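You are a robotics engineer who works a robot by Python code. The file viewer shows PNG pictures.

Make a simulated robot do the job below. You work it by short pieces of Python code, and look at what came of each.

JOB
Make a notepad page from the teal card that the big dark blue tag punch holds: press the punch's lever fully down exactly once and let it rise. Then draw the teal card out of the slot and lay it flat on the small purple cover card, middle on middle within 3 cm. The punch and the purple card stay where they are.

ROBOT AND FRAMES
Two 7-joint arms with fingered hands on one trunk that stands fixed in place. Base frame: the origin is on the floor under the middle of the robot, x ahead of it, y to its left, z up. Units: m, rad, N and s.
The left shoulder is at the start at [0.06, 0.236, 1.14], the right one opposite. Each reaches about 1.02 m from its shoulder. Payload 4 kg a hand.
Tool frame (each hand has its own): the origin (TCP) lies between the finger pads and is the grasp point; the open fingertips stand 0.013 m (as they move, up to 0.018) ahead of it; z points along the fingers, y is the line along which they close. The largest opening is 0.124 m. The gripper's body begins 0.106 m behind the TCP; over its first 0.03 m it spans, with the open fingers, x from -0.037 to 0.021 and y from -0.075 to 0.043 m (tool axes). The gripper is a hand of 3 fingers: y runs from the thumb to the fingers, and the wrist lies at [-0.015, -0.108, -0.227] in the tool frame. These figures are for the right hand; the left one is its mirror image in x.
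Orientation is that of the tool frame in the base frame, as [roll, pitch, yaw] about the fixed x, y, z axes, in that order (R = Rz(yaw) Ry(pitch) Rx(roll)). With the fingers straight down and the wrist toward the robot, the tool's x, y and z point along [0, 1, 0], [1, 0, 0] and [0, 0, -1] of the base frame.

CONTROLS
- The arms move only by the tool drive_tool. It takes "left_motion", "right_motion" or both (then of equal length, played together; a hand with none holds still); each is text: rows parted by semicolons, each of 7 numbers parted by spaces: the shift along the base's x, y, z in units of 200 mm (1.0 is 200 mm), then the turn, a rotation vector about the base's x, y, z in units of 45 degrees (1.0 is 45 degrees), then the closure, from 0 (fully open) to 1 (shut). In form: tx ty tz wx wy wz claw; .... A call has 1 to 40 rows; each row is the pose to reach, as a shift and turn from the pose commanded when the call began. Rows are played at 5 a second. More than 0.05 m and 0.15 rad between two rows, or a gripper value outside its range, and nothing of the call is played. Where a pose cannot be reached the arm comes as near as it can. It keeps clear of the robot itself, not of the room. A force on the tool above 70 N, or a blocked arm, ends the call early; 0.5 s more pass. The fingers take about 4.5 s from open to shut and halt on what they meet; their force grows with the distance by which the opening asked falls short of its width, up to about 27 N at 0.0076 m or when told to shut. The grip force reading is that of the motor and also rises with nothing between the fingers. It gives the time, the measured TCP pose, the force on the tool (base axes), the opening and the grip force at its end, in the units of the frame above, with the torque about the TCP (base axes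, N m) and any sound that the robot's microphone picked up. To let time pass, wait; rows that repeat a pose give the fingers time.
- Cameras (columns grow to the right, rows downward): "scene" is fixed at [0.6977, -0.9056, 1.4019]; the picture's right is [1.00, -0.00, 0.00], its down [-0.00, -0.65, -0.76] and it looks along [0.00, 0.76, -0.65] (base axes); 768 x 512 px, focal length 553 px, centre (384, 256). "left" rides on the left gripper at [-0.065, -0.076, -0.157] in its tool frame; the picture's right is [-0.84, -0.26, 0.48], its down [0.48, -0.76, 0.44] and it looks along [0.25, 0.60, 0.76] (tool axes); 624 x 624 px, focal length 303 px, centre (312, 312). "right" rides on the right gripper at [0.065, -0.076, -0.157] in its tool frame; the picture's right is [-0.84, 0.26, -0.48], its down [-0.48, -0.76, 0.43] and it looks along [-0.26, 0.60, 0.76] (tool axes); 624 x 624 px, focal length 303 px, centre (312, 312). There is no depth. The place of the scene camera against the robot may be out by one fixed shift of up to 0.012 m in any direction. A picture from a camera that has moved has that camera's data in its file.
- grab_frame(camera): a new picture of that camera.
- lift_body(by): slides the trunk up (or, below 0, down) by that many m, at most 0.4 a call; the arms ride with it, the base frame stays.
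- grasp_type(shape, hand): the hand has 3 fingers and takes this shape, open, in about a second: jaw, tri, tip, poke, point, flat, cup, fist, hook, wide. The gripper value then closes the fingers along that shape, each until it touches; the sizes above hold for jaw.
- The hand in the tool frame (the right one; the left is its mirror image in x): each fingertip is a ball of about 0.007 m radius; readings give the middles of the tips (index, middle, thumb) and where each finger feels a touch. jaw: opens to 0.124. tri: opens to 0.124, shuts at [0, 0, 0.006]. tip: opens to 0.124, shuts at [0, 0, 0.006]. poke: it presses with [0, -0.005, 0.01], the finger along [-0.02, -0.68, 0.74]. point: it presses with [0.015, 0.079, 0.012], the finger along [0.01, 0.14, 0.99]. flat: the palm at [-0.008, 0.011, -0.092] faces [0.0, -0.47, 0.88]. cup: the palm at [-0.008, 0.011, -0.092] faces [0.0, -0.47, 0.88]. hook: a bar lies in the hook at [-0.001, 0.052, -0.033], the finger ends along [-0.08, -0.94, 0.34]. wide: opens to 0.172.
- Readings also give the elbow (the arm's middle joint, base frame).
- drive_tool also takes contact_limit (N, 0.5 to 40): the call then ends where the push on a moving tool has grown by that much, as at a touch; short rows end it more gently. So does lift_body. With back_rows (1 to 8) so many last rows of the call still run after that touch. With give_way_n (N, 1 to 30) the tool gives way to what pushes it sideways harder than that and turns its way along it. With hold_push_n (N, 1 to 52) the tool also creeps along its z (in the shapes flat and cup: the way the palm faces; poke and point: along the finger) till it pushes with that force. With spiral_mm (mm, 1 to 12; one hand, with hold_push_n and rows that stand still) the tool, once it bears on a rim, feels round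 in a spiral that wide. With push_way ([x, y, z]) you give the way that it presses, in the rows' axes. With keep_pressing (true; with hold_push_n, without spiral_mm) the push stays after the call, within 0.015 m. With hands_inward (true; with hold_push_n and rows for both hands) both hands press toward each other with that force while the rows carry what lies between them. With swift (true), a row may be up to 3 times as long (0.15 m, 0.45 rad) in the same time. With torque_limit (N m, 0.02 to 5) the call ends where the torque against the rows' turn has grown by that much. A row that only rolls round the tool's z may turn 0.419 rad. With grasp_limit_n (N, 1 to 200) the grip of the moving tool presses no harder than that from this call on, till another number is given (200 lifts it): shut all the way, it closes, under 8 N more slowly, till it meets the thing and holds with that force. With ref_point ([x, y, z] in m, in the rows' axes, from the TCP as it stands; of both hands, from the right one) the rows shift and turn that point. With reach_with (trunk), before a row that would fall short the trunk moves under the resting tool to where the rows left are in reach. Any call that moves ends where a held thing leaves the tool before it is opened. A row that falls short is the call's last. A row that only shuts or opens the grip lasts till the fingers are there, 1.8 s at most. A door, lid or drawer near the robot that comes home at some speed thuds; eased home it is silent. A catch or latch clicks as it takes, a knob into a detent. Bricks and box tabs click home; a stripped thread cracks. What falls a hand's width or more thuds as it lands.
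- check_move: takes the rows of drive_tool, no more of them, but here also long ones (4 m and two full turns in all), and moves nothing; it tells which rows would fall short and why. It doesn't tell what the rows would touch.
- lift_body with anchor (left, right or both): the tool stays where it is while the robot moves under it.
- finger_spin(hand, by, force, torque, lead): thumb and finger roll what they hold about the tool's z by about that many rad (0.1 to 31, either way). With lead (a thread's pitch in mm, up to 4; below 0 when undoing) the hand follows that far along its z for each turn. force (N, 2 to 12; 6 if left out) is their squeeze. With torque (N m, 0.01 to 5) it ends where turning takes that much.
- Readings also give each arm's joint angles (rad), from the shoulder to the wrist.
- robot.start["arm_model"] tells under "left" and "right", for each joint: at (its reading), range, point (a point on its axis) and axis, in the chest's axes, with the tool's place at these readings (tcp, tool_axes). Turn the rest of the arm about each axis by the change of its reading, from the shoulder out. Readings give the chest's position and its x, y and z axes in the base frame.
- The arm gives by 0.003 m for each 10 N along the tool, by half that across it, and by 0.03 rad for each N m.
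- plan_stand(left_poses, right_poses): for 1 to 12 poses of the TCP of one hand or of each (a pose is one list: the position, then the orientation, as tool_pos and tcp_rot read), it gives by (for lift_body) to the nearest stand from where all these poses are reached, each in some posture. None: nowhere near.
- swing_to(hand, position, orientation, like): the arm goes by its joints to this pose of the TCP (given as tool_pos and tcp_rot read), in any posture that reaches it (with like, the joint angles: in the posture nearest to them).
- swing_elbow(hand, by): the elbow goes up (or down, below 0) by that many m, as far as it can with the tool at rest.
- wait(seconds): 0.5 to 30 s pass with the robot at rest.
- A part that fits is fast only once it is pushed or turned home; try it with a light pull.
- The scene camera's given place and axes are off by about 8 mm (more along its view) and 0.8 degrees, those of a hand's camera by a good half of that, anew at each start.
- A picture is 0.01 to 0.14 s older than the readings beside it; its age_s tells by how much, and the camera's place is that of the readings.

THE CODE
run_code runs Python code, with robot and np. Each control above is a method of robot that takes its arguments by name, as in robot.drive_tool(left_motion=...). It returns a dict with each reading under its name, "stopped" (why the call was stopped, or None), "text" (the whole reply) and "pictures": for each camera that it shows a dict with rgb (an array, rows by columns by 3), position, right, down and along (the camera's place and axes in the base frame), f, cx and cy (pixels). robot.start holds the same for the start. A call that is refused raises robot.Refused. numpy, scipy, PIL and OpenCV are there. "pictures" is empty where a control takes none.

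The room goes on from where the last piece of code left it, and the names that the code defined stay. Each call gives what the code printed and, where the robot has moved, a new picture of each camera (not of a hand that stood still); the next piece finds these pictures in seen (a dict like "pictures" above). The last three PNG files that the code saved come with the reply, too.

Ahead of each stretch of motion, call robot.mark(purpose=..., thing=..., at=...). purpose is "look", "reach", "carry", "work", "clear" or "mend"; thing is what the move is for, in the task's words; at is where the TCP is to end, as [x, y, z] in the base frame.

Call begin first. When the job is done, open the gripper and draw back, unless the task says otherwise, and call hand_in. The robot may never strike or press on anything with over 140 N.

Request:
begin()

```text
The code runs in /workdir/runs/start0.
t: 0.0
left_tool_pos: [0.6815, 0.0084, 1.0253]
left_tcp_rot: [-3.141, -0.002, 1.572]
left_force: [0.9, 1.0, -0.5]
left_torque: [0.0, 0.05, 0.0]
left_width: 0.1236
left_grasp_force: 0.0
left_shape: jaw
left_fingertips: [[-0.0081, 0.0691, 0.0049], [0.0089, 0.0689, 0.0049], [-0.0003, -0.0687, 0.0021]]
left_joint angles: [-0.696, 0.726, -0.363, 1.702, -0.88, 0.407, 1.121]
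left_elbow: [0.2929, 0.1642, 1.4553]
right_tool_pos: [0.4904, -0.4873, 0.9633]
right_tcp_rot: [-3.139, -0.002, 1.571]
right_force: [0.1, 0.7, 0.3]
right_torque: [0.02, 0.0, -0.04]
right_width: 0.1239
right_grasp_force: 0.1
right_shape: jaw
right_fingertips: [[0.0082, 0.0688, 0.0056], [-0.0098, 0.0695, 0.0051], [-0.0002, -0.0686, 0.0017]]
right_joint angles: [0.981, 0.195, 0.389, 2.201, 0.887, 0.075, -1.609]
right_elbow: [0.1355, -0.4451, 1.4705]
trunk travel left (down, up): [-0.503, 0.087]
chest position: [0.0026, -0.0009, 1.1394]
chest axes: [[1.0, 0.0, -0.0018], [0.0, 1.0, 0.0012], [0.0018, -0.0012, 1.0]]
at 0 s; pictures: scene, right, left
```

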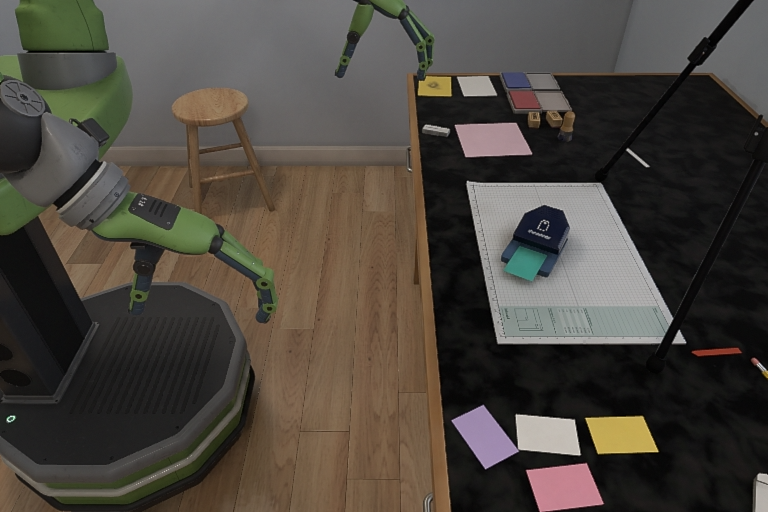

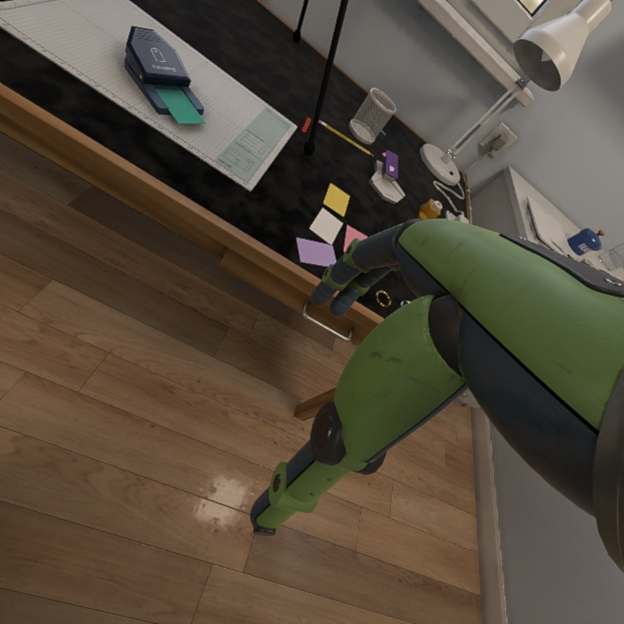

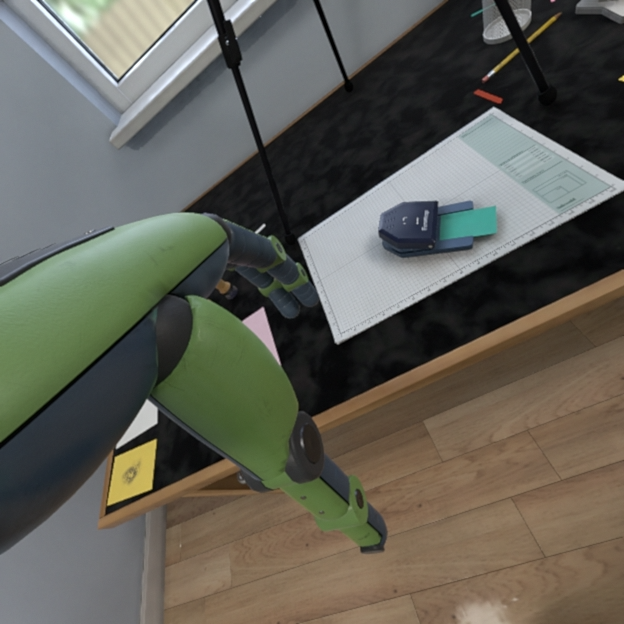

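```python
from PIL import Image
import cv2
P0=robot.start["pictures"]
print(robot.start.keys())
for k,p in P0.items():
    print(k,{a:(np.round(b,4).tolist() if a!='rgb' else b.shape) for a,b in p.items()})
def crop(p,box,s,name):
    im=Image.fromarray(p['rgb']).crop(box); im=im.resize((im.width*s,im.height*s),Image.BICUBIC); im.save(name)
crop(P0['scene'],(480,190,590,300),9,'a.png')
crop(P0['left'],(365,180,515,280),7,'b.png')
crop(P0['right'],(110,15,220,135),8,'c.png')
print(robot.start["arm_model"])
```

```text
dict_keys(['stopped', 'text', 't', 'left_tool_pos', 'left_tcp_rot', 'left_force', 'left_torque', 'left_width', 'left_grasp_force', 'left_shape', 'left_fingertips', 'left_joint angles', 'left_elbow', 'right_tool_pos', 'right_tcp_rot', 'right_force', 'right_torque', 'right_width', 'right_grasp_force', 'right_shape', 'right_fingertips', 'right_joint angles', 'right_elbow', 'trunk travel left (down, up)', 'chest position', 'chest axes', 'pictures', 'arm_model'])
scene {'position': [0.6977, -0.9056, 1.4019], 'right': [1.0, -0.0027, 0.0], 'down': [-0.0018, -0.6546, -0.756], 'along': [0.002, 0.756, -0.6546], 'f': 552.7, 'cx': 384.0, 'cy': 256.0, 'age_s': 0.082, 'rgb': (512, 768, 3)}
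right {'position': [0.4133, -0.4208, 1.1224], 'right': [0.2569, -0.8382, 0.4811], 'down': [-0.7598, -0.4827, -0.4354], 'along': [0.5973, -0.2537, -0.7609], 'f': 303.1, 'cx': 312.0, 'cy': 312.0, 'age_s': 0.029, 'rgb': (624, 624, 3)}
left {'position': [0.6065, -0.0569, 1.1822], 'right': [-0.2554, -0.8379, -0.4822], 'down': [-0.7608, 0.482, -0.4346], 'along': [0.5966, 0.2559, -0.7607], 'f': 303.1, 'cx': 312.0, 'cy': 312.0, 'age_s': 0.024, 'rgb': (624, 624, 3)}
{'left': {'at': [-0.69621, 0.72536, -0.36216, 1.70257, -0.88, 0.40719, 1.12085], 'range': [[-2.25147, 2.25147], [-1.46608, 2.05949], [-2.56563, 2.56563], [0.03491, 2.56563], [-2.86234, 2.86234], [-2.00713, 2.00713], [-3.00197, 3.00197]], 'point': [[0.0582, 0.1778, -0.1615], [0.058, 0.237, 0.0001], [0.1185, 0.22, 0.1015], [0.2898, 0.1656, 0.3176], [0.3957, 0.1156, 0.2734], [0.5704, 0.0253, 0.1149], [0.6127, 0.0252, 0.0591]], 'axis': [[-0.0017, 0.344, 0.939], [0.6417, 0.7205, -0.2628], [-0.5075, 0.142, -0.8498], [0.3964, 0.9142, -0.0839], [-0.6917, 0.3575, 0.6275], [0.7178, 0.4356, 0.5432], [-0.6039, 0.0012, 0.7971]], 'slides': [False, False, False, False, False, False, False], 'tcp': [0.6786, 0.0099, -0.1115], 'tool_axes': [[0.0001, 1.0, -0.0014], [1.0, -0.0001, 0.0026], [0.0026, -0.0014, -1.0]]}, 'right': {'at': [0.9814, 0.196, 0.38903, 2.20138, 0.88698, 0.07453, -1.60902], 'range': [[-2.25147, 2.25147], [-1.46608, 2.05949], [-2.56563, 2.56563], [0.03491, 2.56563], [-2.86234, 2.86234], [-2.00713, 2.00713], [-3.00197, 3.00197]], 'point': [[0.0582, -0.1754, -0.161], [0.058, -0.2342, 0.0007], [0.0707, -0.2923, 0.1041], [0.1326, -0.4456, 0.3314], [0.2263, -0.4804, 0.256], [0.3778, -0.4995, 0.0548], [0.42, -0.4996, -0.001]], 'axis': [[0.0017, 0.3418, -0.9398], [0.8309, 0.5224, 0.1915], [0.1067, -0.4873, 0.8667], [0.5617, 0.7488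, 0.3519], [0.5998, -0.0756, -0.7966], [0.7966, -0.0374, 0.6034], [0.6037, -0.0011, -0.7972]], 'slides': [False, False, False, False, False, False, False], 'tcp': [0.4859, -0.4847, -0.1717], 'tool_axes': [[0.0, 1.0, -0.0014], [1.0, 0.0, 0.0024], [0.0024, -0.0014, -1.0]]}}
at 0 s; pictures: a.png, b.png, c.png
```

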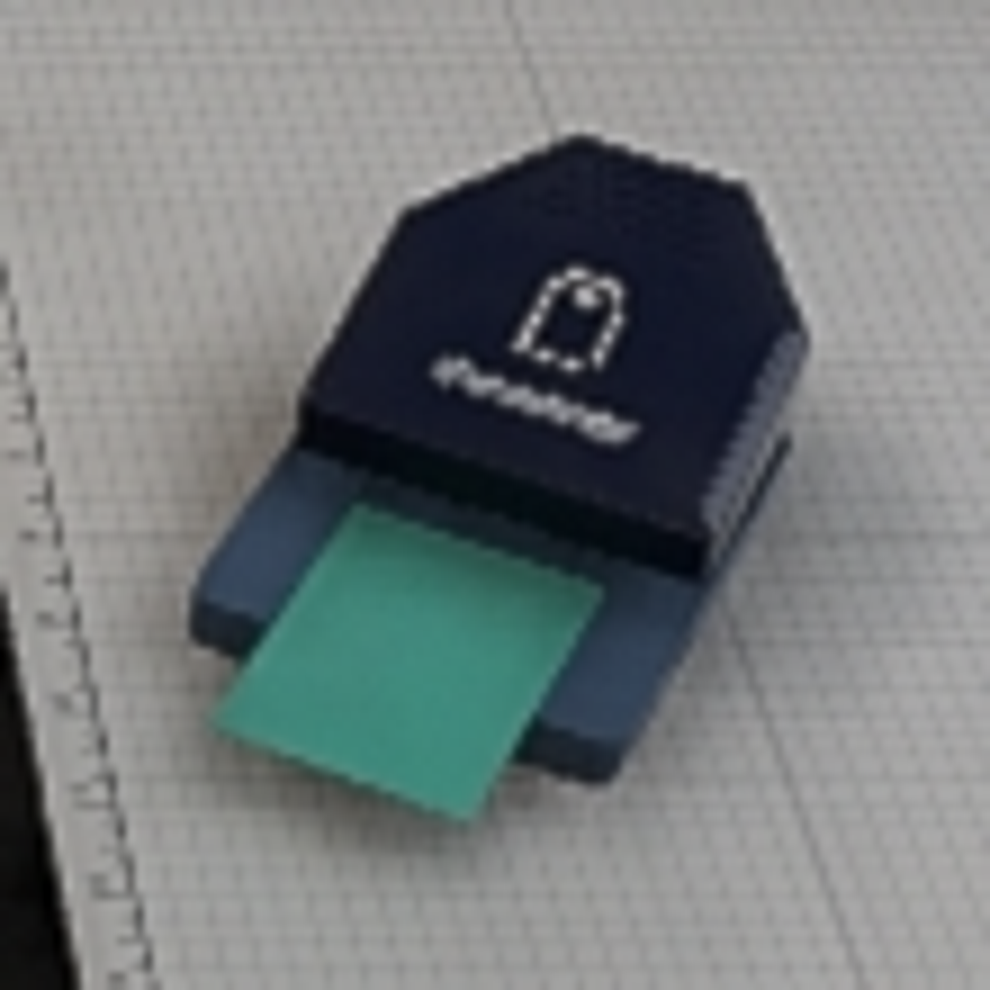

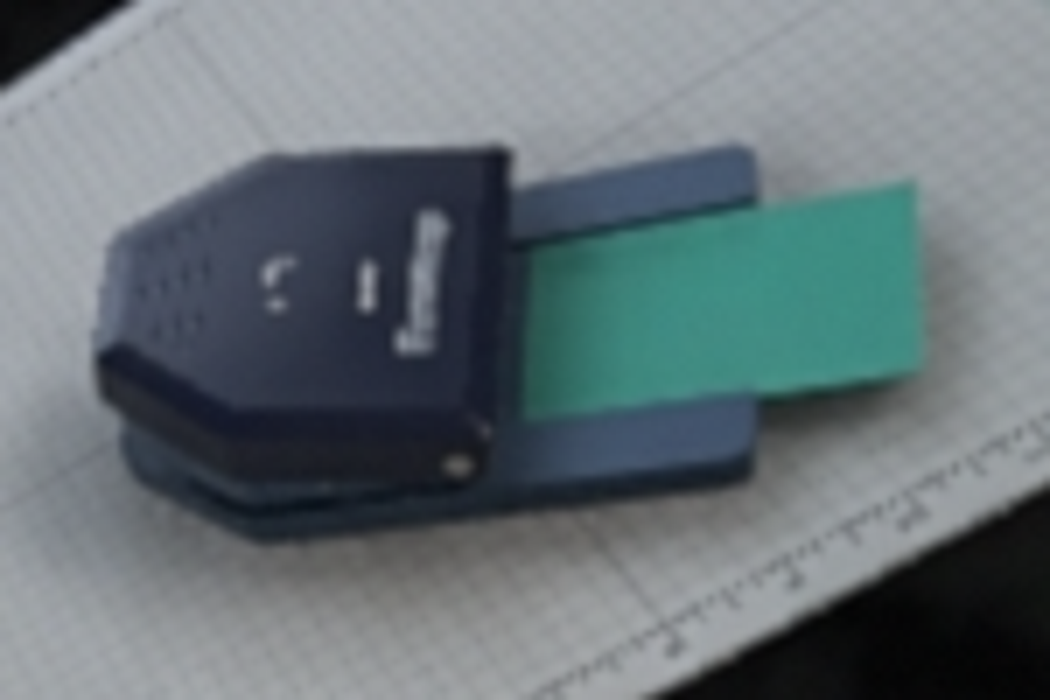

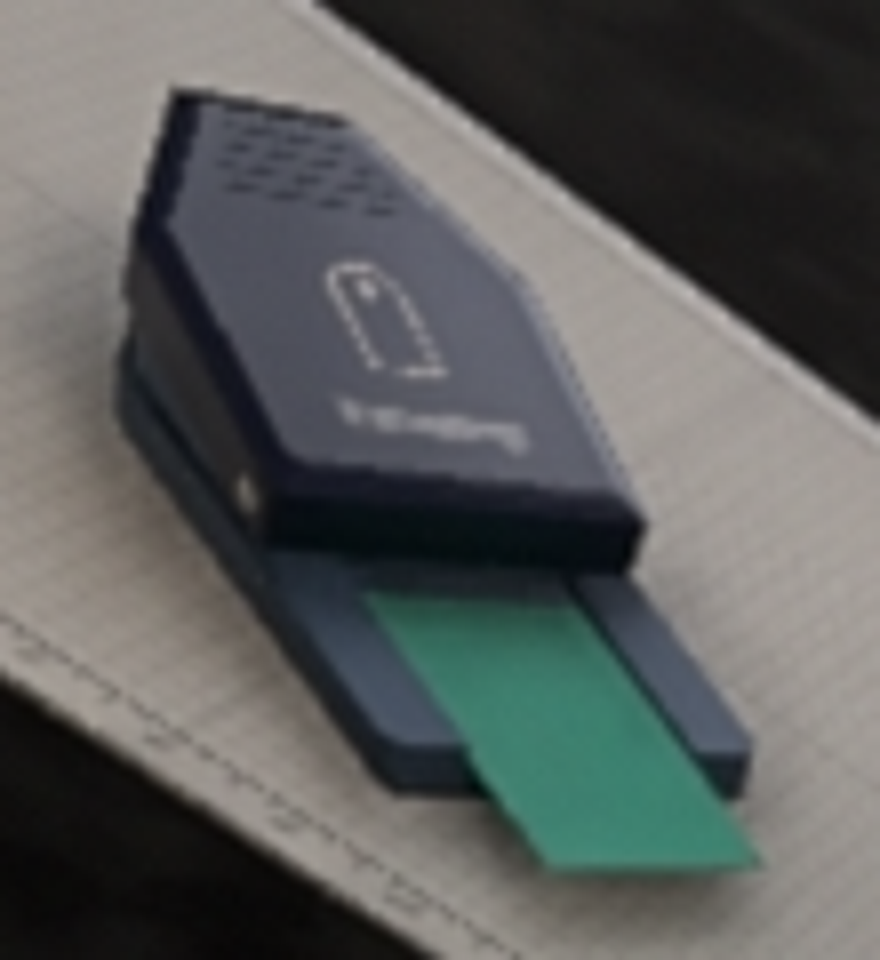

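```python
def grid(p,box,s,name=None,gamma=1.0):
    a=p['rgb']
    if gamma!=1: a=(255*(a/255.)**gamma).astype(np.uint8)
    im=Image.fromarray(a).crop(box); im=im.resize((im.width*s,im.height*s),Image.BICUBIC)
    a=np.array(im)
    st=10 if s>=5 else 20
    for x in range((box[0]//st+1)*st,box[2],st):
        X=int((x-box[0])*s); cv2.line(a,(X,0),(X,8),(255,0,0),1); cv2.putText(a,str(x),(X-12,20),0,0.35,(255,60,60),1)
    for y in range((box[1]//st+1)*st,box[3],st):
        Y=int((y-box[1])*s); cv2.line(a,(0,Y),(8,Y),(255,0,0),1); cv2.putText(a,str(y),(10,Y+4),0,0.35,(255,60,60),1)
    if name: Image.fromarray(a).save(name)
    return a
grid(P0['scene'],(420,300,768,512),3,'a.png')
grid(P0['right'],(220,100,420,300),5,'b.png')
grid(P0['left'],(280,60,624,360),3,'c.png')
```

```text
at 0 s; pictures: a.png, b.png, c.png
```

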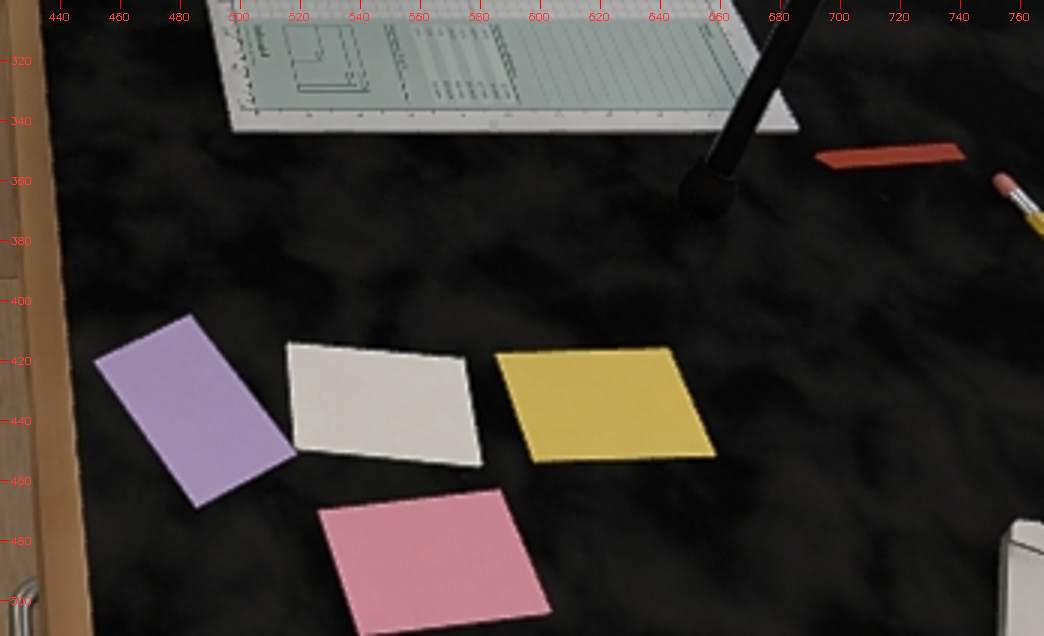

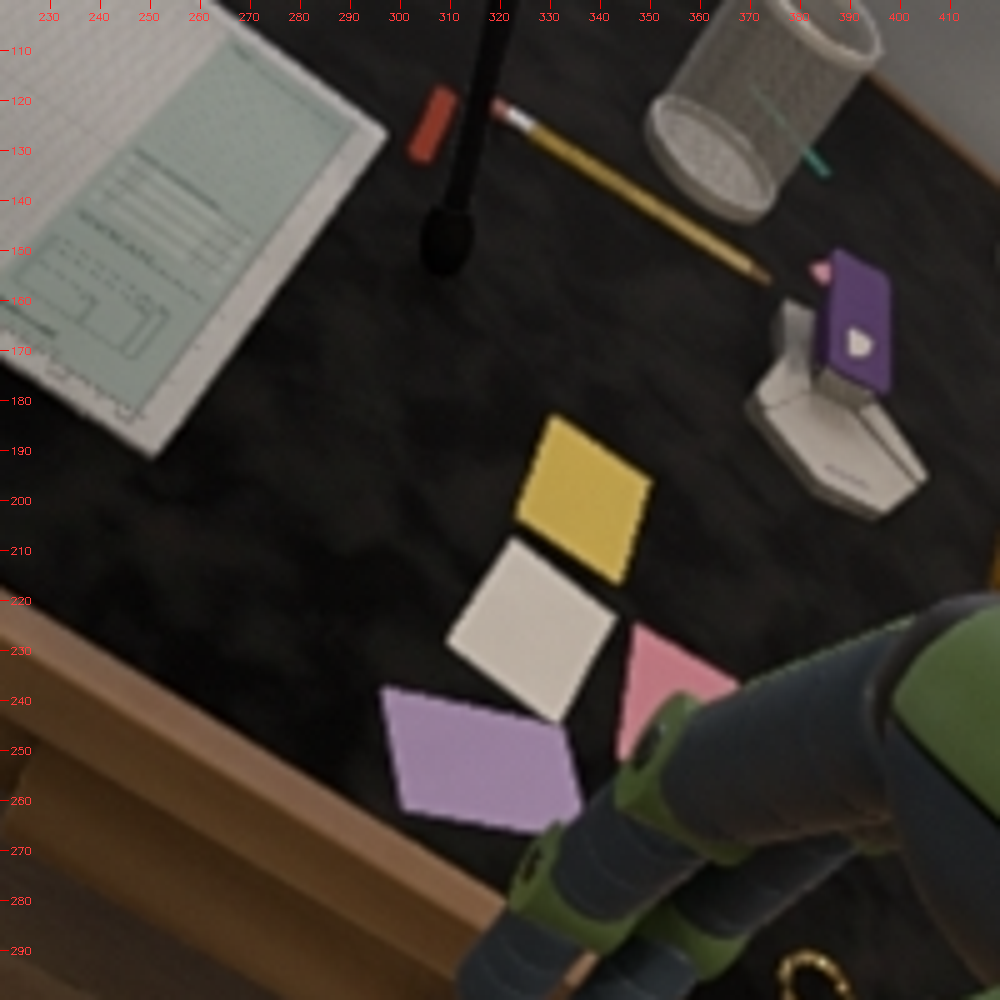

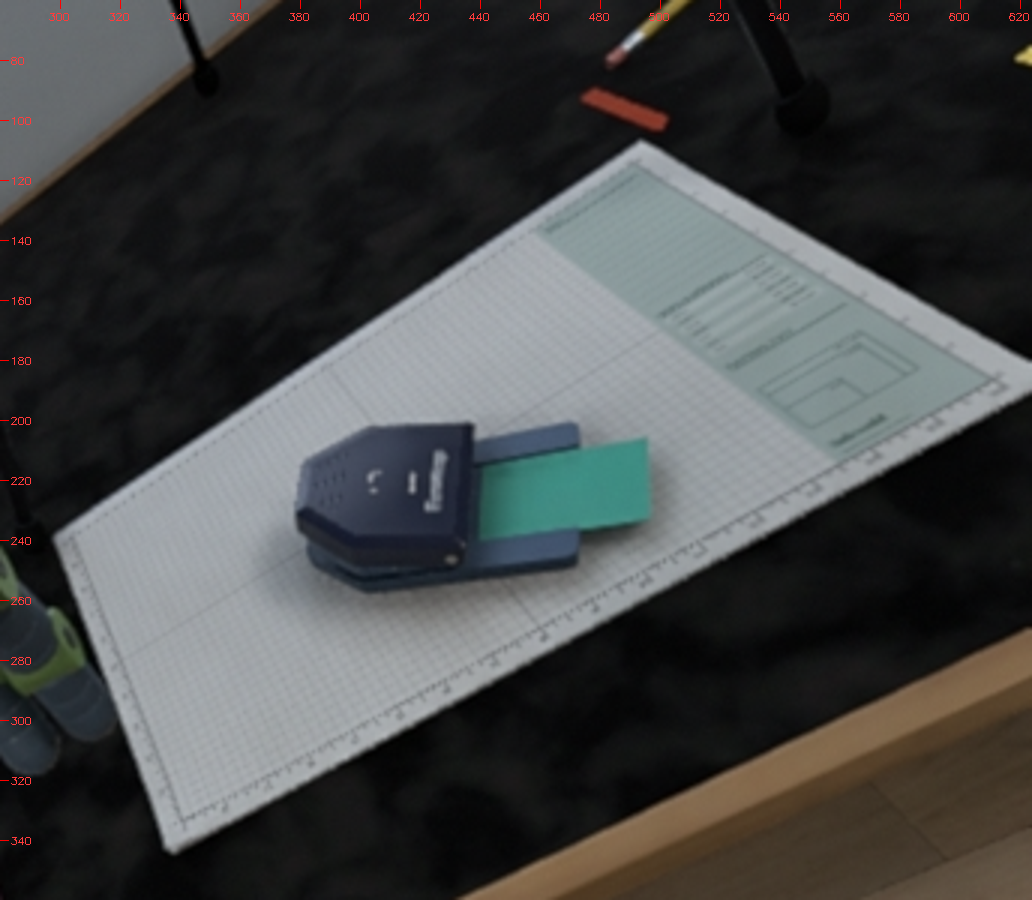

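```python
from scipy.spatial.transform import Rotation as Rot
from scipy.optimize import least_squares
np.set_printoptions(precision=4,suppress=True,linewidth=160)
def cam(p): return dict(C=np.array(p['position'],float),R=np.array([p['right'],p['down'],p['along']],float),f=p['f'],cx=p['cx'],cy=p['cy'])
def proj(c,X):
    q=(np.asarray(X)-c['C'])@c['R'].T
    return np.stack([c['cx']+c['f']*q[...,0]/q[...,2],c['cy']+c['f']*q[...,1]/q[...,2]],-1)
def ray(c,uv):
    d=np.array([(uv[0]-c['cx'])/c['f'],(uv[1]-c['cy'])/c['f'],1.])@c['R']; return d/np.linalg.norm(d)
def onz(c,uv,z):
    d=ray(c,uv); return c['C']+d*(z-c['C'][2])/d[2]
def tri(obs,cams):
    A=np.zeros((3,3));b=np.zeros(3)
    for k,uv in obs.items():
        d=ray(cams[k],uv);M=np.eye(3)-np.outer(d,d);A+=M;b+=M@cams[k]['C']
    return np.linalg.solve(A,b)
C0={k[0]:cam(p) for k,p in P0.items()}
def z(o,s): return lambda x,y:(o[0]+x/s,o[1]+y/s)
s1=z((480,190),9);l1=z((365,180),7);r1=z((110,15),8)
s2=z((420,300),3);r2=z((220,100),5);l2=z((280,60),3)
OBS={
'cardA':dict(s=s1(211,722),l=l1(923,372),r=r1(547,869)),
'cardB':dict(s=s1(471,825),l=l1(916,180),r=r1(764,867)),
'cardC':dict(s=s1(604,586),l=l1(534,252)),
'cardD':dict(s=s1(357,503),r=r1(362,592)),
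'matNL':dict(s=s2(233,132),r=r2(154,460)),
'matNR':dict(s=s2(800,130),r=r2(390,134),l=l2(641,140)),
'matFL':dict(s=(466.7,181.7),l=l2(168,855)),
'matFR':dict(s=(600.8,182.7),l=l2(52,538)),
'pur1':dict(s=s2(191,314),r=r2(381,687)),
'pur2':dict(s=s2(94,361),r=r2(402,810)),
'pur4':dict(s=s2(298,454),r=r2(565,725)),
'wh1':dict(s=s2(287,342),r=r2(445,642)),
'wh2':dict(s=s2(464,358),r=r2(513,536)),
'wh3':dict(s=s2(483,466),r=r2(617,616)),
'ye1':dict(s=s2(495,353),r=r2(514,517)),
'ye2':dict(s=s2(669,347),r=r2(553,413),l=l2(1014,59)),
'ye3':dict(s=s2(717,456),r=r2(653,482)),
'ye4':dict(s=s2(534,462),r=r2(621,587)),
'red':dict(s=s2(890,156),r=r2(433,124),l=l2(626,109)),
'eraser':dict(s=s2(1003,183),r=r2(500,108),l=l2(616,58)),
'levTipL':dict(s=s1(577,134),l=l1(98,360),r=r1(176,88)),
'levTipR':dict(s=s1(746,184),l=l1(110,245),r=r1(348,118)),
'levHL':dict(s=s1(302,405),l=l1(490,425),r=r1(270,497)),
'levHR':dict(s=s1(708,543),l=l1(512,148),r=r1(646,522)),
'hole':dict(s=s1(585,295),r=r1(368,291)),
'text':dict(s=s1(535,400),l=l1(422,284),r=r1(435,425)),
'pin':dict(l=l1(458,464),r=r1(246,495)),
'railLin':dict(l=l1(756,394),r=r1(470,745),s=s1(272,622)),
'railRin':dict(l=l1(756,192),r=r1(695,752),s=s1(535,718)),
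}
for k,o in OBS.items():
    X=tri(o,C0);print(k,X,{c:np.round(proj(C0[c],X)-uv,1).tolist() for c,uv in o.items()})
print(robot.start['text'])
grid(P0['scene'],(320,0,450,90),8,'a.png')
grid(P0['scene'],(110,230,290,330),6,'b.png')
```

```text
cardA [ 0.892  -0.2186  0.7727] {'s': [-5.3, 1.0], 'l': [-5.9, -1.8], 'r': [3.6, 1.3]}
cardB [ 0.9363 -0.245   0.772 ] {'s': [-4.9, 0.6], 'l': [-5.4, -1.1], 'r': [3.5, 1.6]}
cardC [ 0.9769 -0.1826  0.7715] {'s': [-3.5, 2.5], 'l': [-3.0, -3.1]}
cardD [ 0.9435 -0.1436  0.7654] {'s': [-0.0, 0.1], 'r': [0.0, -0.1]}
matNL [ 0.8703 -0.3624  0.7535] {'s': [-0.4, 0.8], 'r': [-0.1, -0.8]}
matNR [ 1.1433 -0.3707  0.7643] {'s': [-4.3, 0.7], 'r': [2.3, 1.0], 'l': [-3.8, -0.0]}
matFL [0.8654 0.0681 0.7571] {'s': [-3.9, 2.6], 'l': [-3.7, -4.4]}
matFR [1.1512 0.0684 0.7544] {'s': [-2.2, 2.4], 'l': [-2.1, -2.0]}
pur1 [ 0.834  -0.4694  0.7537] {'s': [-0.7, 1.0], 'r': [-0.1, -0.9]}
pur2 [ 0.7873 -0.4938  0.7534] {'s': [-0.9, 1.3], 'r': [-0.2, -1.2]}
pur4 [ 0.8695 -0.5394  0.7558] {'s': [-0.5, 0.8], 'r': [-0.1, -0.6]}
wh1 [ 0.8751 -0.4841  0.7534] {'s': [-0.7, 1.1], 'r': [-0.1, -0.9]}
wh2 [ 0.9525 -0.4924  0.7548] {'s': [-0.3, 0.5], 'r': [-0.0, -0.4]}
wh3 [ 0.946  -0.5453  0.7562] {'s': [-0.5, 0.8], 'r': [-0.0, -0.5]}
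ye1 [ 0.9672 -0.4896  0.7532] {'s': [-0.5, 0.9], 'r': [-0.1, -0.7]}
ye2 [ 1.0345 -0.4922  0.7633] {'s': [-5.3, 0.3], 'r': [2.8, 0.8], 'l': [-6.3, 0.8]}
ye3 [ 1.0457 -0.5412  0.7565] {'s': [-0.4, 0.8], 'r': [-0.0, -0.5]}
ye4 [ 0.9682 -0.5432  0.7545] {'s': [-0.7, 1.2], 'r': [-0.1, -0.9]}
red [ 1.1823 -0.3843  0.7611] {'s': [-4.8, 0.6], 'r': [2.5, 1.3], 'l': [-4.1, -0.1]}
eraser [ 1.2256 -0.4055  0.7665] {'s': [-4.3, 0.7], 'r': [1.9, 1.1], 'l': [-3.4, -0.3]}
levTipL [ 0.9855 -0.0817  0.8085] {'s': [-4.1, 1.3], 'l': [-4.4, -2.3], 'r': [3.3, 3.0]}
levTipR [ 1.0163 -0.0989  0.8086] {'s': [-3.8, 1.2], 'l': [-4.0, -2.3], 'r': [2.7, 2.8]}
levHL [ 0.9214 -0.1432  0.7886] {'s': [-4.3, 0.8], 'l': [-4.7, -0.5], 'r': [4.7, 1.7]}
levHR [ 0.9912 -0.1851  0.7889] {'s': [-4.4, 0.6], 'l': [-4.6, -1.4], 'r': [3.5, 2.6]}
hole [ 0.9895 -0.1153  0.7958] {'s': [-0.0, 0.1], 'r': [0.0, -0.1]}
text [ 0.9645 -0.1503  0.7947] {'s': [-4.4, 1.1], 'l': [-4.6, -1.8], 'r': [3.3, 2.2]}
pin [ 0.9094 -0.1375  0.7911] {'l': [-0.0, -0.1], 'r': [-0.1, 0.1]}
railLin [ 0.9077 -0.1925  0.7746] {'l': [-5.7, -2.4], 'r': [3.4, 2.0], 's': [-5.2, 1.0]}
railRin [ 0.953  -0.2197  0.7751] {'l': [-5.1, -0.9], 'r': [3.7, 1.6], 's': [-4.7, 0.7]}
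t: 0.0
left_tool_pos: [0.6815, 0.0084, 1.0253]
left_tcp_rot: [-3.141, -0.002, 1.572]
left_force: [0.9, 1.0, -0.5]
left_torque: [0.0, 0.05, 0.0]
left_width: 0.1236
left_grasp_force: 0.0
left_shape: jaw
left_fingertips: [[-0.0081, 0.0691, 0.0049], [0.0089, 0.0689, 0.0049], [-0.0003, -0.0687, 0.0021]]
left_joint angles: [-0.696, 0.726, -0.363, 1.702, -0.88, 0.407, 1.121]
left_elbow: [0.2929, 0.1642, 1.4553]
right_tool_pos: [0.4904, -0.4873, 0.9633]
right_tcp_rot: [-3.139, -0.002, 1.571]
right_force: [0.1, 0.7, 0.3]
right_torque: [0.02, 0.0, -0.04]
right_width: 0.1239
right_grasp_force: 0.1
right_shape: jaw
right_fingertips: [[0.0082, 0.0688, 0.0056], [-0.0098, 0.0695, 0.0051], [-0.0002, -0.0686, 0.0017]]
right_joint angles: [0.981, 0.195, 0.389, 2.201, 0.887, 0.075, -1.609]
right_elbow: [0.1355, -0.4451, 1.4705]
trunk travel left (down, up): [-0.503, 0.087]
chest position: [0.0026, -0.0009, 1.1394]
chest axes: [[1.0, 0.0, -0.0018], [0.0, 1.0, 0.0012], [0.0018, -0.0012, 1.0]]
at 0 s; pictures: a.png, b.png
```

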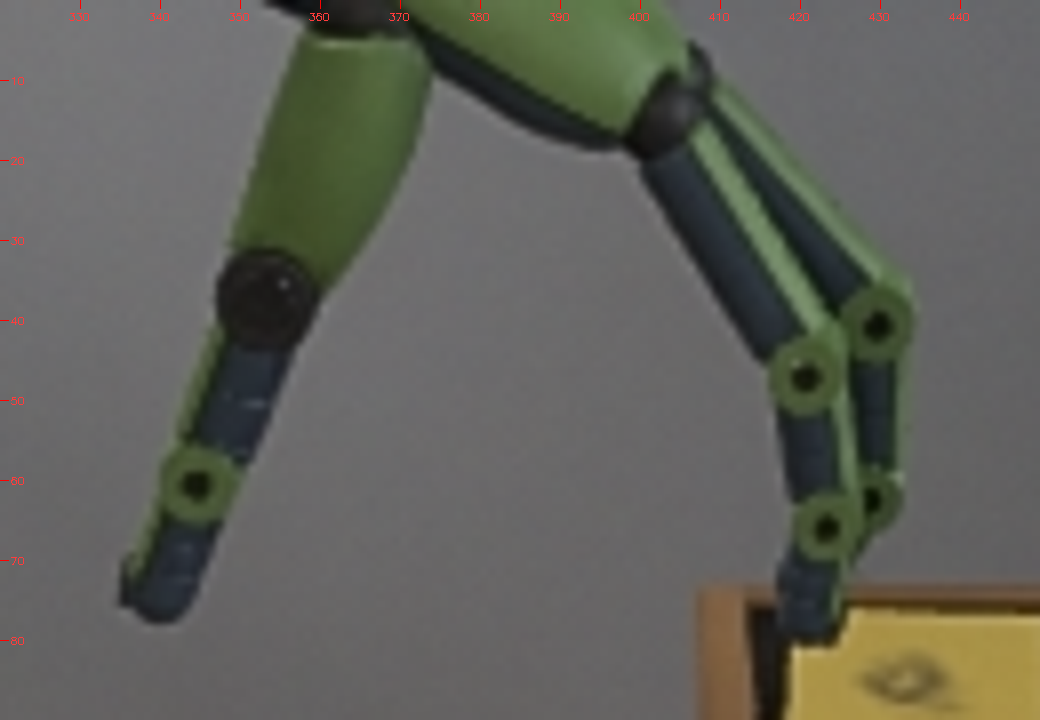

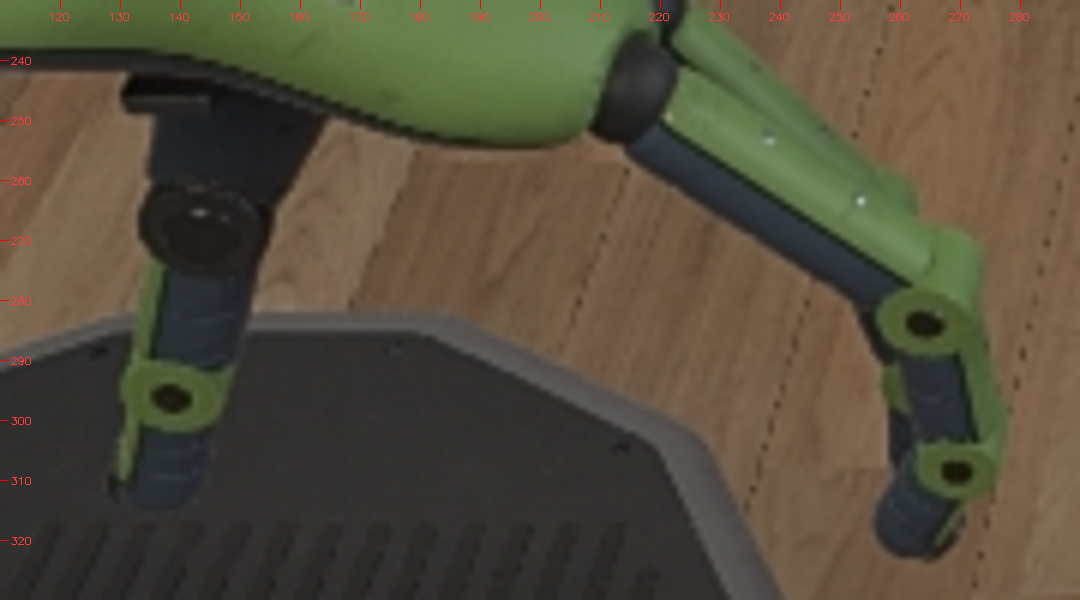

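```python
def pose(r,h): return np.array(r[h+'_tool_pos']),Rot.from_euler('xyz',r[h+'_tcp_rot']).as_matrix()
def tips(r,h):
    p,R=pose(r,h); return p+np.array(r[h+'_fingertips'])@R.T
S=robot.start
def over(p,box,s,name,pts,c=None,rad=0.007,gamma=1.0):
    a=grid(p,box,s,gamma=gamma); c=c or cam(p)
    for X in pts:
        uv=proj(c,X); d=np.linalg.norm(X-c['C'])
        q=(int((uv[0]-box[0])*s),int((uv[1]-box[1])*s))
        cv2.circle(a,q,2,(255,0,0),-1)
        if rad: cv2.circle(a,q,int(rad/d*c['f']*s),(255,255,0),1)
    Image.fromarray(a).save(name)
for h in('left','right'):
    print(h,proj(C0['s'],tips(S,h)),proj(C0[h[0]],tips(S,h)))
A=[]
over(P0['left'],(250,240,340,330),6,'t1.png',tips(S,'left'),gamma=0.7)
over(P0['left'],(325,480,415,570),6,'t2.png',tips(S,'left'),gamma=0.7)
over(P0['right'],(290,240,380,330),6,'t3.png',tips(S,'right'),gamma=0.7)
over(P0['right'],(225,460,315,550),6,'t4.png',tips(S,'right'),gamma=0.7)
I=[np.array(Image.open(f't{i}.png')) for i in (1,2,3,4)]
import os
for i in (1,2,3,4): os.remove(f't{i}.png')
Image.fromarray(np.vstack([np.hstack(I[:2]),np.hstack(I[2:])])).save('a.png')
```

```text
left [[413.8347  75.8464]
 [413.2754  71.7802]
 [332.5421  72.4515]] [[302.8387 296.1812]
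 [284.1204 307.5705]
 [356.2854 517.046 ]]
right [[258.0823 307.3733]
 [255.8542 319.1124]
 [130.3401 310.5241]] [[321.3425 297.426 ]
 [341.3952 308.1064]
 [271.6983 513.093 ]]
at 0 s; pictures: a.png
```

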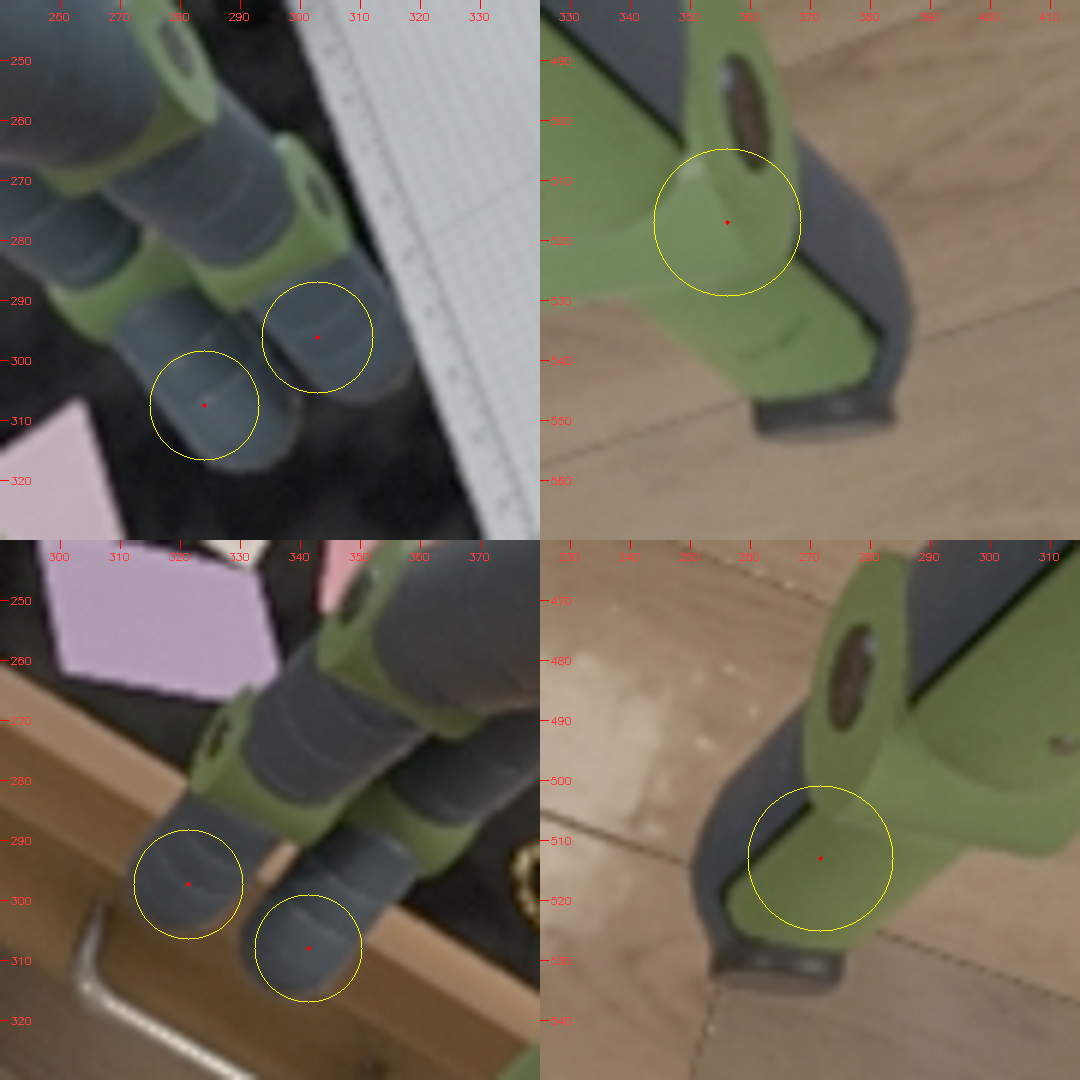

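```python
KNOWN=[('s0',tips(S,'left')[2],(340,74)),('s0',tips(S,'left')[0],(421.2,76.5)),('s0',tips(S,'right')[2],(136.3,308.3)),('s0',tips(S,'right')[1],(262.5,316.7)),
('l0',tips(S,'left')[0],(309.5,298.3)),('l0',tips(S,'left')[1],(290.5,309.7)),('l0',tips(S,'left')[2],(374,536)),
('r0',tips(S,'right')[0],(320,296)),('r0',tips(S,'right')[1],(339,307)),('r0',tips(S,'right')[2],(263,518))]
VIEWS={k+'0':v for k,v in C0.items()}
OB={k:{c+'0':uv for c,uv in o.items()} for k,o in OBS.items()}
TAB=['pur1','pur2','pur4','wh1','wh2','wh3','ye1','ye2','ye3','ye4','red']; MAT=['matNL','matNR','matFL','matFR']
def corr(c,e):
    d=dict(c); d['C']=c['C']+e[:3]@c['R']; d['R']=Rot.from_rotvec(e[3:6]).as_matrix()@c['R']; return d
def BA(extra=None,verbose=True):
    names=list(OB); X0=np.array([tri(OB[n],VIEWS) for n in names])
    def un(x):
        E={k:x[6*i:6*i+6] for i,k in enumerate('slr')}
        return E,{v:corr(c,E[v[0]]) for v,c in VIEWS.items()},dict(zip(names,x[20:].reshape(-1,3))),x[18],x[19]
    def res(x):
        E,V,X,zt,zm=un(x);r=[]
        for k in 'slr':
            s=1 if k=='s' else .6
            r+=list(E[k]/(s*np.array([.007,.007,.011,.009,.009,.009])))
        for v,P,uv in KNOWN: r+=list((proj(V[v],P)-uv)/(1.0 if v[0]=='s' else 2.0))
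        for n in names:
            for v,uv in OB[n].items(): r+=list((proj(V[v],X[n])-uv)/(0.4 if n[:3] in('car','mat','pur','wh1','wh2','wh3','ye1','ye3','ye4') else 0.9))
        r+=[(X[n][2]-zt)/.0005 for n in TAB]+[(X[n][2]-zm)/.0005 for n in MAT]+[(zm-zt-.002)/.002]
        if extra: r+=extra(E,V,X,zt,zm)
        return np.array(r)
    s=least_squares(res,np.r_[np.zeros(18),.755,.757,X0.ravel()],loss='soft_l1',x_scale=0.001)
    E,V,X,zt,zm=un(s.x)
    if verbose:
        print(s.cost,E,zt,zm)
        for n in names: print(n,X[n],{v:np.round(proj(V[v],X[n])-uv,1).tolist() for v,uv in OB[n].items()})
        for v,P,uv in KNOWN: print(v,proj(V[v],P)-uv)
    return E,V,X,zt,zm
E,V,X,zt,zm=BA()
print('pur3',onz(V['s0'],s2(196,509),zt))
```

```text
18.88255182613505 {'s': array([-0.0012,  0.0026,  0.0015, -0.0023,  0.0101,  0.0038]), 'l': array([-0.0045, -0.0017,  0.0096, -0.    ,  0.006 , -0.006 ]), 'r': array([ 0.0037,  0.0005,  0.0036, -0.0009,  0.0064,  0.0038])} 0.7580228975445802 0.7605691338558229
cardA [ 0.8909 -0.2133  0.7699] {'s0': [0.0, 0.3], 'l0': [0.1, -0.0], 'r0': [-0.1, -0.2]}
cardB [ 0.9349 -0.2394  0.7694] {'s0': [0.2, -0.2], 'l0': [0.1, 0.1], 'r0': [0.0, 0.1]}
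cardC [ 0.9728 -0.1737  0.7704] {'s0': [-0.1, 0.0], 'l0': [-0.0, -0.0]}
cardD [ 0.9289 -0.1513  0.7729] {'s0': [0.0, -0.1], 'r0': [0.0, 0.1]}
matNL [ 0.8595 -0.3656  0.7603] {'s0': [-0.2, -0.1], 'r0': [0.4, -0.3]}
matNR [ 1.1414 -0.3639  0.7608] {'s0': [0.1, 0.1], 'r0': [-0.1, 0.0], 'l0': [0.0, 0.1]}
matFL [0.8597 0.0713 0.7607] {'s0': [-0.1, 0.5], 'l0': [-0.2, -0.0]}
matFR [1.1392 0.0704 0.7605] {'s0': [-0.0, -0.1], 'l0': [0.0, -0.0]}
pur1 [ 0.8258 -0.4701  0.758 ] {'s0': [0.0, -0.0], 'r0': [-0.0, 0.0]}
pur2 [ 0.7799 -0.4944  0.758 ] {'s0': [-0.0, -0.0], 'r0': [0.0, -0.1]}
pur4 [ 0.8619 -0.5385  0.7582] {'s0': [0.2, -0.0], 'r0': [-0.2, 0.5]}
wh1 [ 0.8664 -0.4843  0.7579] {'s0': [-0.1, -0.0], 'r0': [0.2, -0.1]}
wh2 [ 0.9431 -0.4918  0.758 ] {'s0': [0.1, -0.2], 'r0': [0.0, 0.4]}
wh3 [ 0.9379 -0.5436  0.7582] {'s0': [0.1, 0.0], 'r0': [-0.3, 0.3]}
ye1 [ 0.9572 -0.4893  0.7578] {'s0': [-0.1, -0.1], 'r0': [0.4, -0.2]}
ye2 [ 1.0348 -0.4862  0.7581] {'s0': [-0.1, 0.1], 'r0': [0.1, 0.3], 'l0': [-0.2, -0.0]}
ye3 [ 1.0367 -0.5387  0.7582] {'s0': [0.0, 0.1], 'r0': [-0.3, -0.0]}
ye4 [ 0.9594 -0.5416  0.7579] {'s0': [-0.1, 0.1], 'r0': [0.2, -0.4]}
red [ 1.1803 -0.3776  0.758 ] {'s0': [-0.3, -0.0], 'r0': [0.4, 0.3], 'l0': [-0.4, -0.3]}
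eraser [ 1.2234 -0.3983  0.763 ] {'s0': [-0.1, 0.1], 'r0': [-0.2, 0.2], 'l0': [-0.2, -0.3]}
levTipL [ 0.9809 -0.0779  0.8088] {'s0': [-0.0, 0.2], 'l0': [-0.1, -0.5], 'r0': [-0.4, 0.2]}
levTipR [ 1.0115 -0.0947  0.8086] {'s0': [0.2, 0.2], 'l0': [0.1, -0.6], 'r0': [-0.9, 0.2]}
levHL [ 0.9188 -0.138   0.787 ] {'s0': [0.4, -0.1], 'l0': [0.3, 1.9], 'r0': [0.6, -0.4]}
levHR [ 0.9882 -0.1798  0.7877] {'s0': [0.1, -0.5], 'l0': [-0.0, -0.1], 'r0': [0.0, 0.5]}
hole [ 0.974  -0.1234  0.8024] {'s0': [-0.0, 0.2], 'r0': [-0.0, -0.1]}
text [ 0.9615 -0.1455  0.7936] {'s0': [0.1, 0.1], 'l0': [0.1, -0.1], 'r0': [-0.3, -0.0]}
pin [ 0.922  -0.1306  0.7809] {'l0': [0.0, 0.1], 'r0': [0.0, -0.0]}
railLin [ 0.906  -0.1872  0.7724] {'l0': [-0.1, -0.6], 'r0': [-0.4, 0.2], 's0': [-0.1, 0.2]}
railRin [ 0.9511 -0.2143  0.7731] {'l0': [0.2, 0.4], 'r0': [0.2, -0.1], 's0': [0.2, -0.1]}
s0 [-0.4956 -1.9822]
s0 [-0.364  -1.0527]
s0 [0.9246 0.0634]
s0 [-0.3023  0.842 ]
l0 [ 0.9778 -0.361 ]
l0 [0.4045 0.2148]
l0 [-0.9734 -0.1079]
r0 [-1.4997  0.8196]
r0 [-0.0593  0.7648]
r0 [ 0.8876 -0.7872]
pur3 [ 0.8158 -0.5631  0.758 ]
at 0 s; pictures: none, as the robot has not moved
```

```python
R0=np.array([[0,1,0],[1,0,0],[0,0,-1.]]).T
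def ori(yaw,tilt=0,lean=0):
    # yaw about base z; tilt>0: fingers point forward ; lean about tool y
    return Rot.from_euler('z',yaw,degrees=True).as_matrix()@Rot.from_euler('y',-tilt,degrees=True).as_matrix()@Rot.from_euler('x',lean,degrees=True).as_matrix()@R0
def P6(p,R): return [float(v) for v in list(p)+list(Rot.from_matrix(R).as_euler('xyz'))]
u=X['cardC']-X['cardB'];u[2]=0;u/=np.linalg.norm(u);print(u)
end=(X['cardA']+X['cardB'])/2
G=end+u*0.015+[0,0,0.006]
PR=(X['levTipL']+X['levTipR'])/2-u*0.018
PUR=(X['pur2']+X['pur4'])/2
print(G,PR,PUR)
for nm,ps in dict(press=[P6(PR,ori(5,33))],grasp=[P6(G,ori(-30))],pull=[P6(G-u*0.1,ori(-30))],place=[P6(PUR+[0.02,-0.04,0.014],ori(28))],place2=[P6(PUR+[-0.02,-0.04,0.014],ori(-30))],all=[P6(PR,ori(5,33)),P6(G,ori(-30)),P6(G+[0,0,.06],ori(-30)),P6(PUR+[0.02,-0.04,0.014],ori(28))]).items():
    print(nm,robot.plan_stand(right_poses=ps)['text'])
# tripod
for nm,o in dict(foot=dict(s0=(656,364),r0=(309.4,148),l0=(547.5,95)),foot2=dict(s0=(601,175),l0=(290,238)),clamp2=dict(s0=(703,50),l0=(230,45))).items():
    print(nm,tri(o,V))
def plane(c,a,b): n=np.cross(ray(c,a),ray(c,b));return n/np.linalg.norm(n)
d=np.cross(plane(V['s0'],(656,364),(757,150)),plane(V['r0'],(309.4,148),(344,0)));print(d/d[2])
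```

```text
[0.5005 0.8657 0.    ]
[ 0.9204 -0.2134  0.7757] [ 0.9872 -0.1018  0.8087] [ 0.8209 -0.5165  0.7581]
press by: -0.2
grasp by: None
pull by: -0.1
place by: None
place2 by: -0.1
all by: None
foot [ 1.0752 -0.4108  0.772 ]
foot2 [1.1398 0.081  0.7732]
clamp2 [ 1.1939 -0.0265  1.0722]
[0.2113 0.3131 1.    ]
at 0 s; pictures: scene
```

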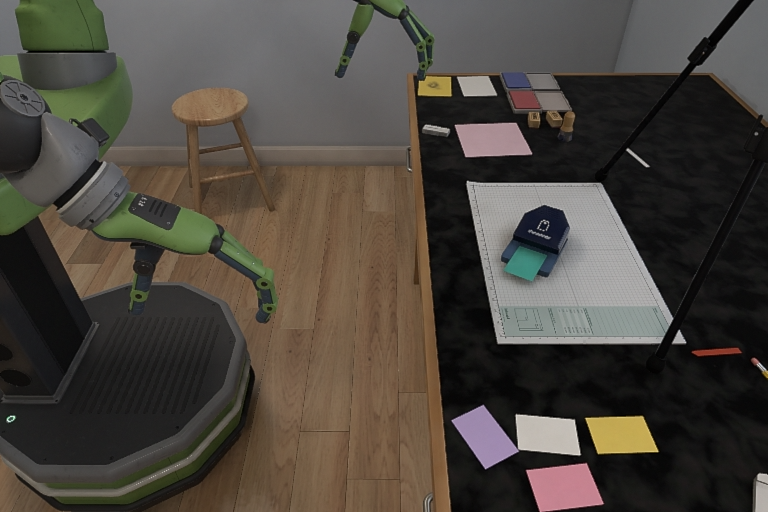

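```python
AM=S['arm_model']
def fk(h,q,chest):
    m=AM[h];R=np.eye(3);t=np.zeros(3);pts=[]
    for i in range(7):
        a=np.array(m['axis'][i]);a/=np.linalg.norm(a);p=np.array(m['point'][i])
        pts.append(R@p+t+chest)
        Ri=Rot.from_rotvec(a*(q[i]-m['at'][i])).as_matrix()
        t=t+R@(p-Ri@p);R=R@Ri
    return R@np.array(m['tcp'])+t+chest,R@np.array(m['tool_axes']).T,np.array(pts)
CH=np.array(S['chest position'])
m=AM['right'];pt=np.array(m['point'])
print(np.linalg.norm(pt[3]-pt[1]),np.linalg.norm(pt[5]-pt[3]),(pt[5]-m['tcp'])@np.array(m['tool_axes']).T)
for q4 in (0.035,0.15,0.25,0.35,0.45,0.6,0.8):
    q=np.array(m['at']);q[3]=q4;_,_,p=fk('right',q,CH);print(q4,np.linalg.norm(p[5]-p[1]))
WR=np.array([-0.015,-0.108,-0.227])
def dist(p,R,by): return np.linalg.norm(p+R@WR-(CH+pt[1]+[0,0,by]))
for by in (-0.1,-0.14,-0.2):
    print(by,dist(G,ori(-30),by),dist(G-u*.1,ori(-30),by),dist(PR,ori(5,33),by),dist(PUR+[0.02,-0.04,0.014],ori(28),by),dist(PUR+[-0.02,-0.04,0.014],ori(-30),by))
def row(p0,Rs,p,R,c):
    return ' '.join('%.5f'%v for v in list((p-p0)/0.2)+list(Rot.from_matrix(R@Rs.T).as_rotvec()/(np.pi/4))+[c])
p0,Rs=pose(S,'right')
for nm,p,R in [('g',G+[0,0,.14],ori(-30)),('g t5',G+[0,0,.14],ori(-30,5)),('g l-10',G+[0,0,.14],ori(-30,0,-10)),('g l10',G+[0,0,.14],ori(-30,0,10)),('g l20',G+[0,0,.14],ori(-30,0,20)),('pl',PUR+[0.02,-0.04,0.154],ori(28)),('pr',PR+[0,0,.14],ori(5,33))]:
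    print(nm,round(dist(p,R,0),4),robot.check_move(right_motion=row(p0,Rs,p,R,0))['text'])
```

```text
0.3995217265681555 0.37354492367050046 [-0.0151 -0.1076 -0.2267]
0.035 0.770319980258443
0.15 0.7727879199762063
0.25 0.7728600836220807
0.35 0.7710026844196585
0.45 0.7672203807547173
0.6 0.7579597960556457
0.8 0.7390039231282969
-0.1 0.7622815657551812 0.7101058185940834 0.7282806139145992 0.7931339010828441 0.699292229804379
-0.14 0.7613660949929142 0.7091229926576642 0.723883324924412 0.7920737738324021 0.6980896080095971
-0.2 0.7639280386768389 0.7118729777057452 0.7214074378278316 0.7942670082613414 0.7005771321063167
g 0.7614 every row is in reach
right fingertips at the last pose, as now bent (base frame): [[0.982, -0.24, 0.913], [0.973, -0.254, 0.913], [0.858, -0.178, 0.916]]
g t5 0.7456 every row is in reach
right fingertips at the last pose, as now bent (base frame): [[0.982, -0.24, 0.919], [0.974, -0.255, 0.919], [0.859, -0.178, 0.91]]
g l-10 0.7846 right hand would fall short: row 1 (row 1: the arm is stretched; short by 0.01 m and 0.017 rad; no clear posture reaches the last pose from here; it does with the tool turned by [0.454, -0.262, 0.0] rad about the base axes; with reach_with the robot looks for a place from which the rows are in reach)
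right fingertips at the last pose, as now bent (base frame): [[0.981, -0.241, 0.912], [0.973, -0.255, 0.915], [0.858, -0.178, 0.916]]
g l10 0.7397 every row is in reach
right fingertips at the last pose, as now bent (base frame): [[0.982, -0.239, 0.915], [0.974, -0.254, 0.912], [0.859, -0.177, 0.916]]
g l20 0.7206 every row is in reach
right fingertips at the last pose, as now bent (base frame): [[0.983, -0.239, 0.916], [0.975, -0.253, 0.911], [0.859, -0.177, 0.916]]
pl 0.7921 right hand would fall short: row 1 (row 1: the arm is stretched; short by 0.015 m and 0.017 rad; no clear posture reaches the last pose from here; it does with the tool turned by [-0.157, -0.506, 0.0] rad about the base axes; with reach_with the robot looks for a place from which the rows are in reach)
right fingertips at the last pose, as now bent (base frame): [[0.896, -0.516, 0.91], [0.904, -0.531, 0.91], [0.778, -0.588, 0.912]]
pr 0.7239 every row is in reach
right fingertips at the last pose, as now bent (base frame): [[1.045, -0.087, 0.985], [1.046, -0.104, 0.985], [0.929, -0.105, 0.912]]
at 0 s; pictures: scene
```

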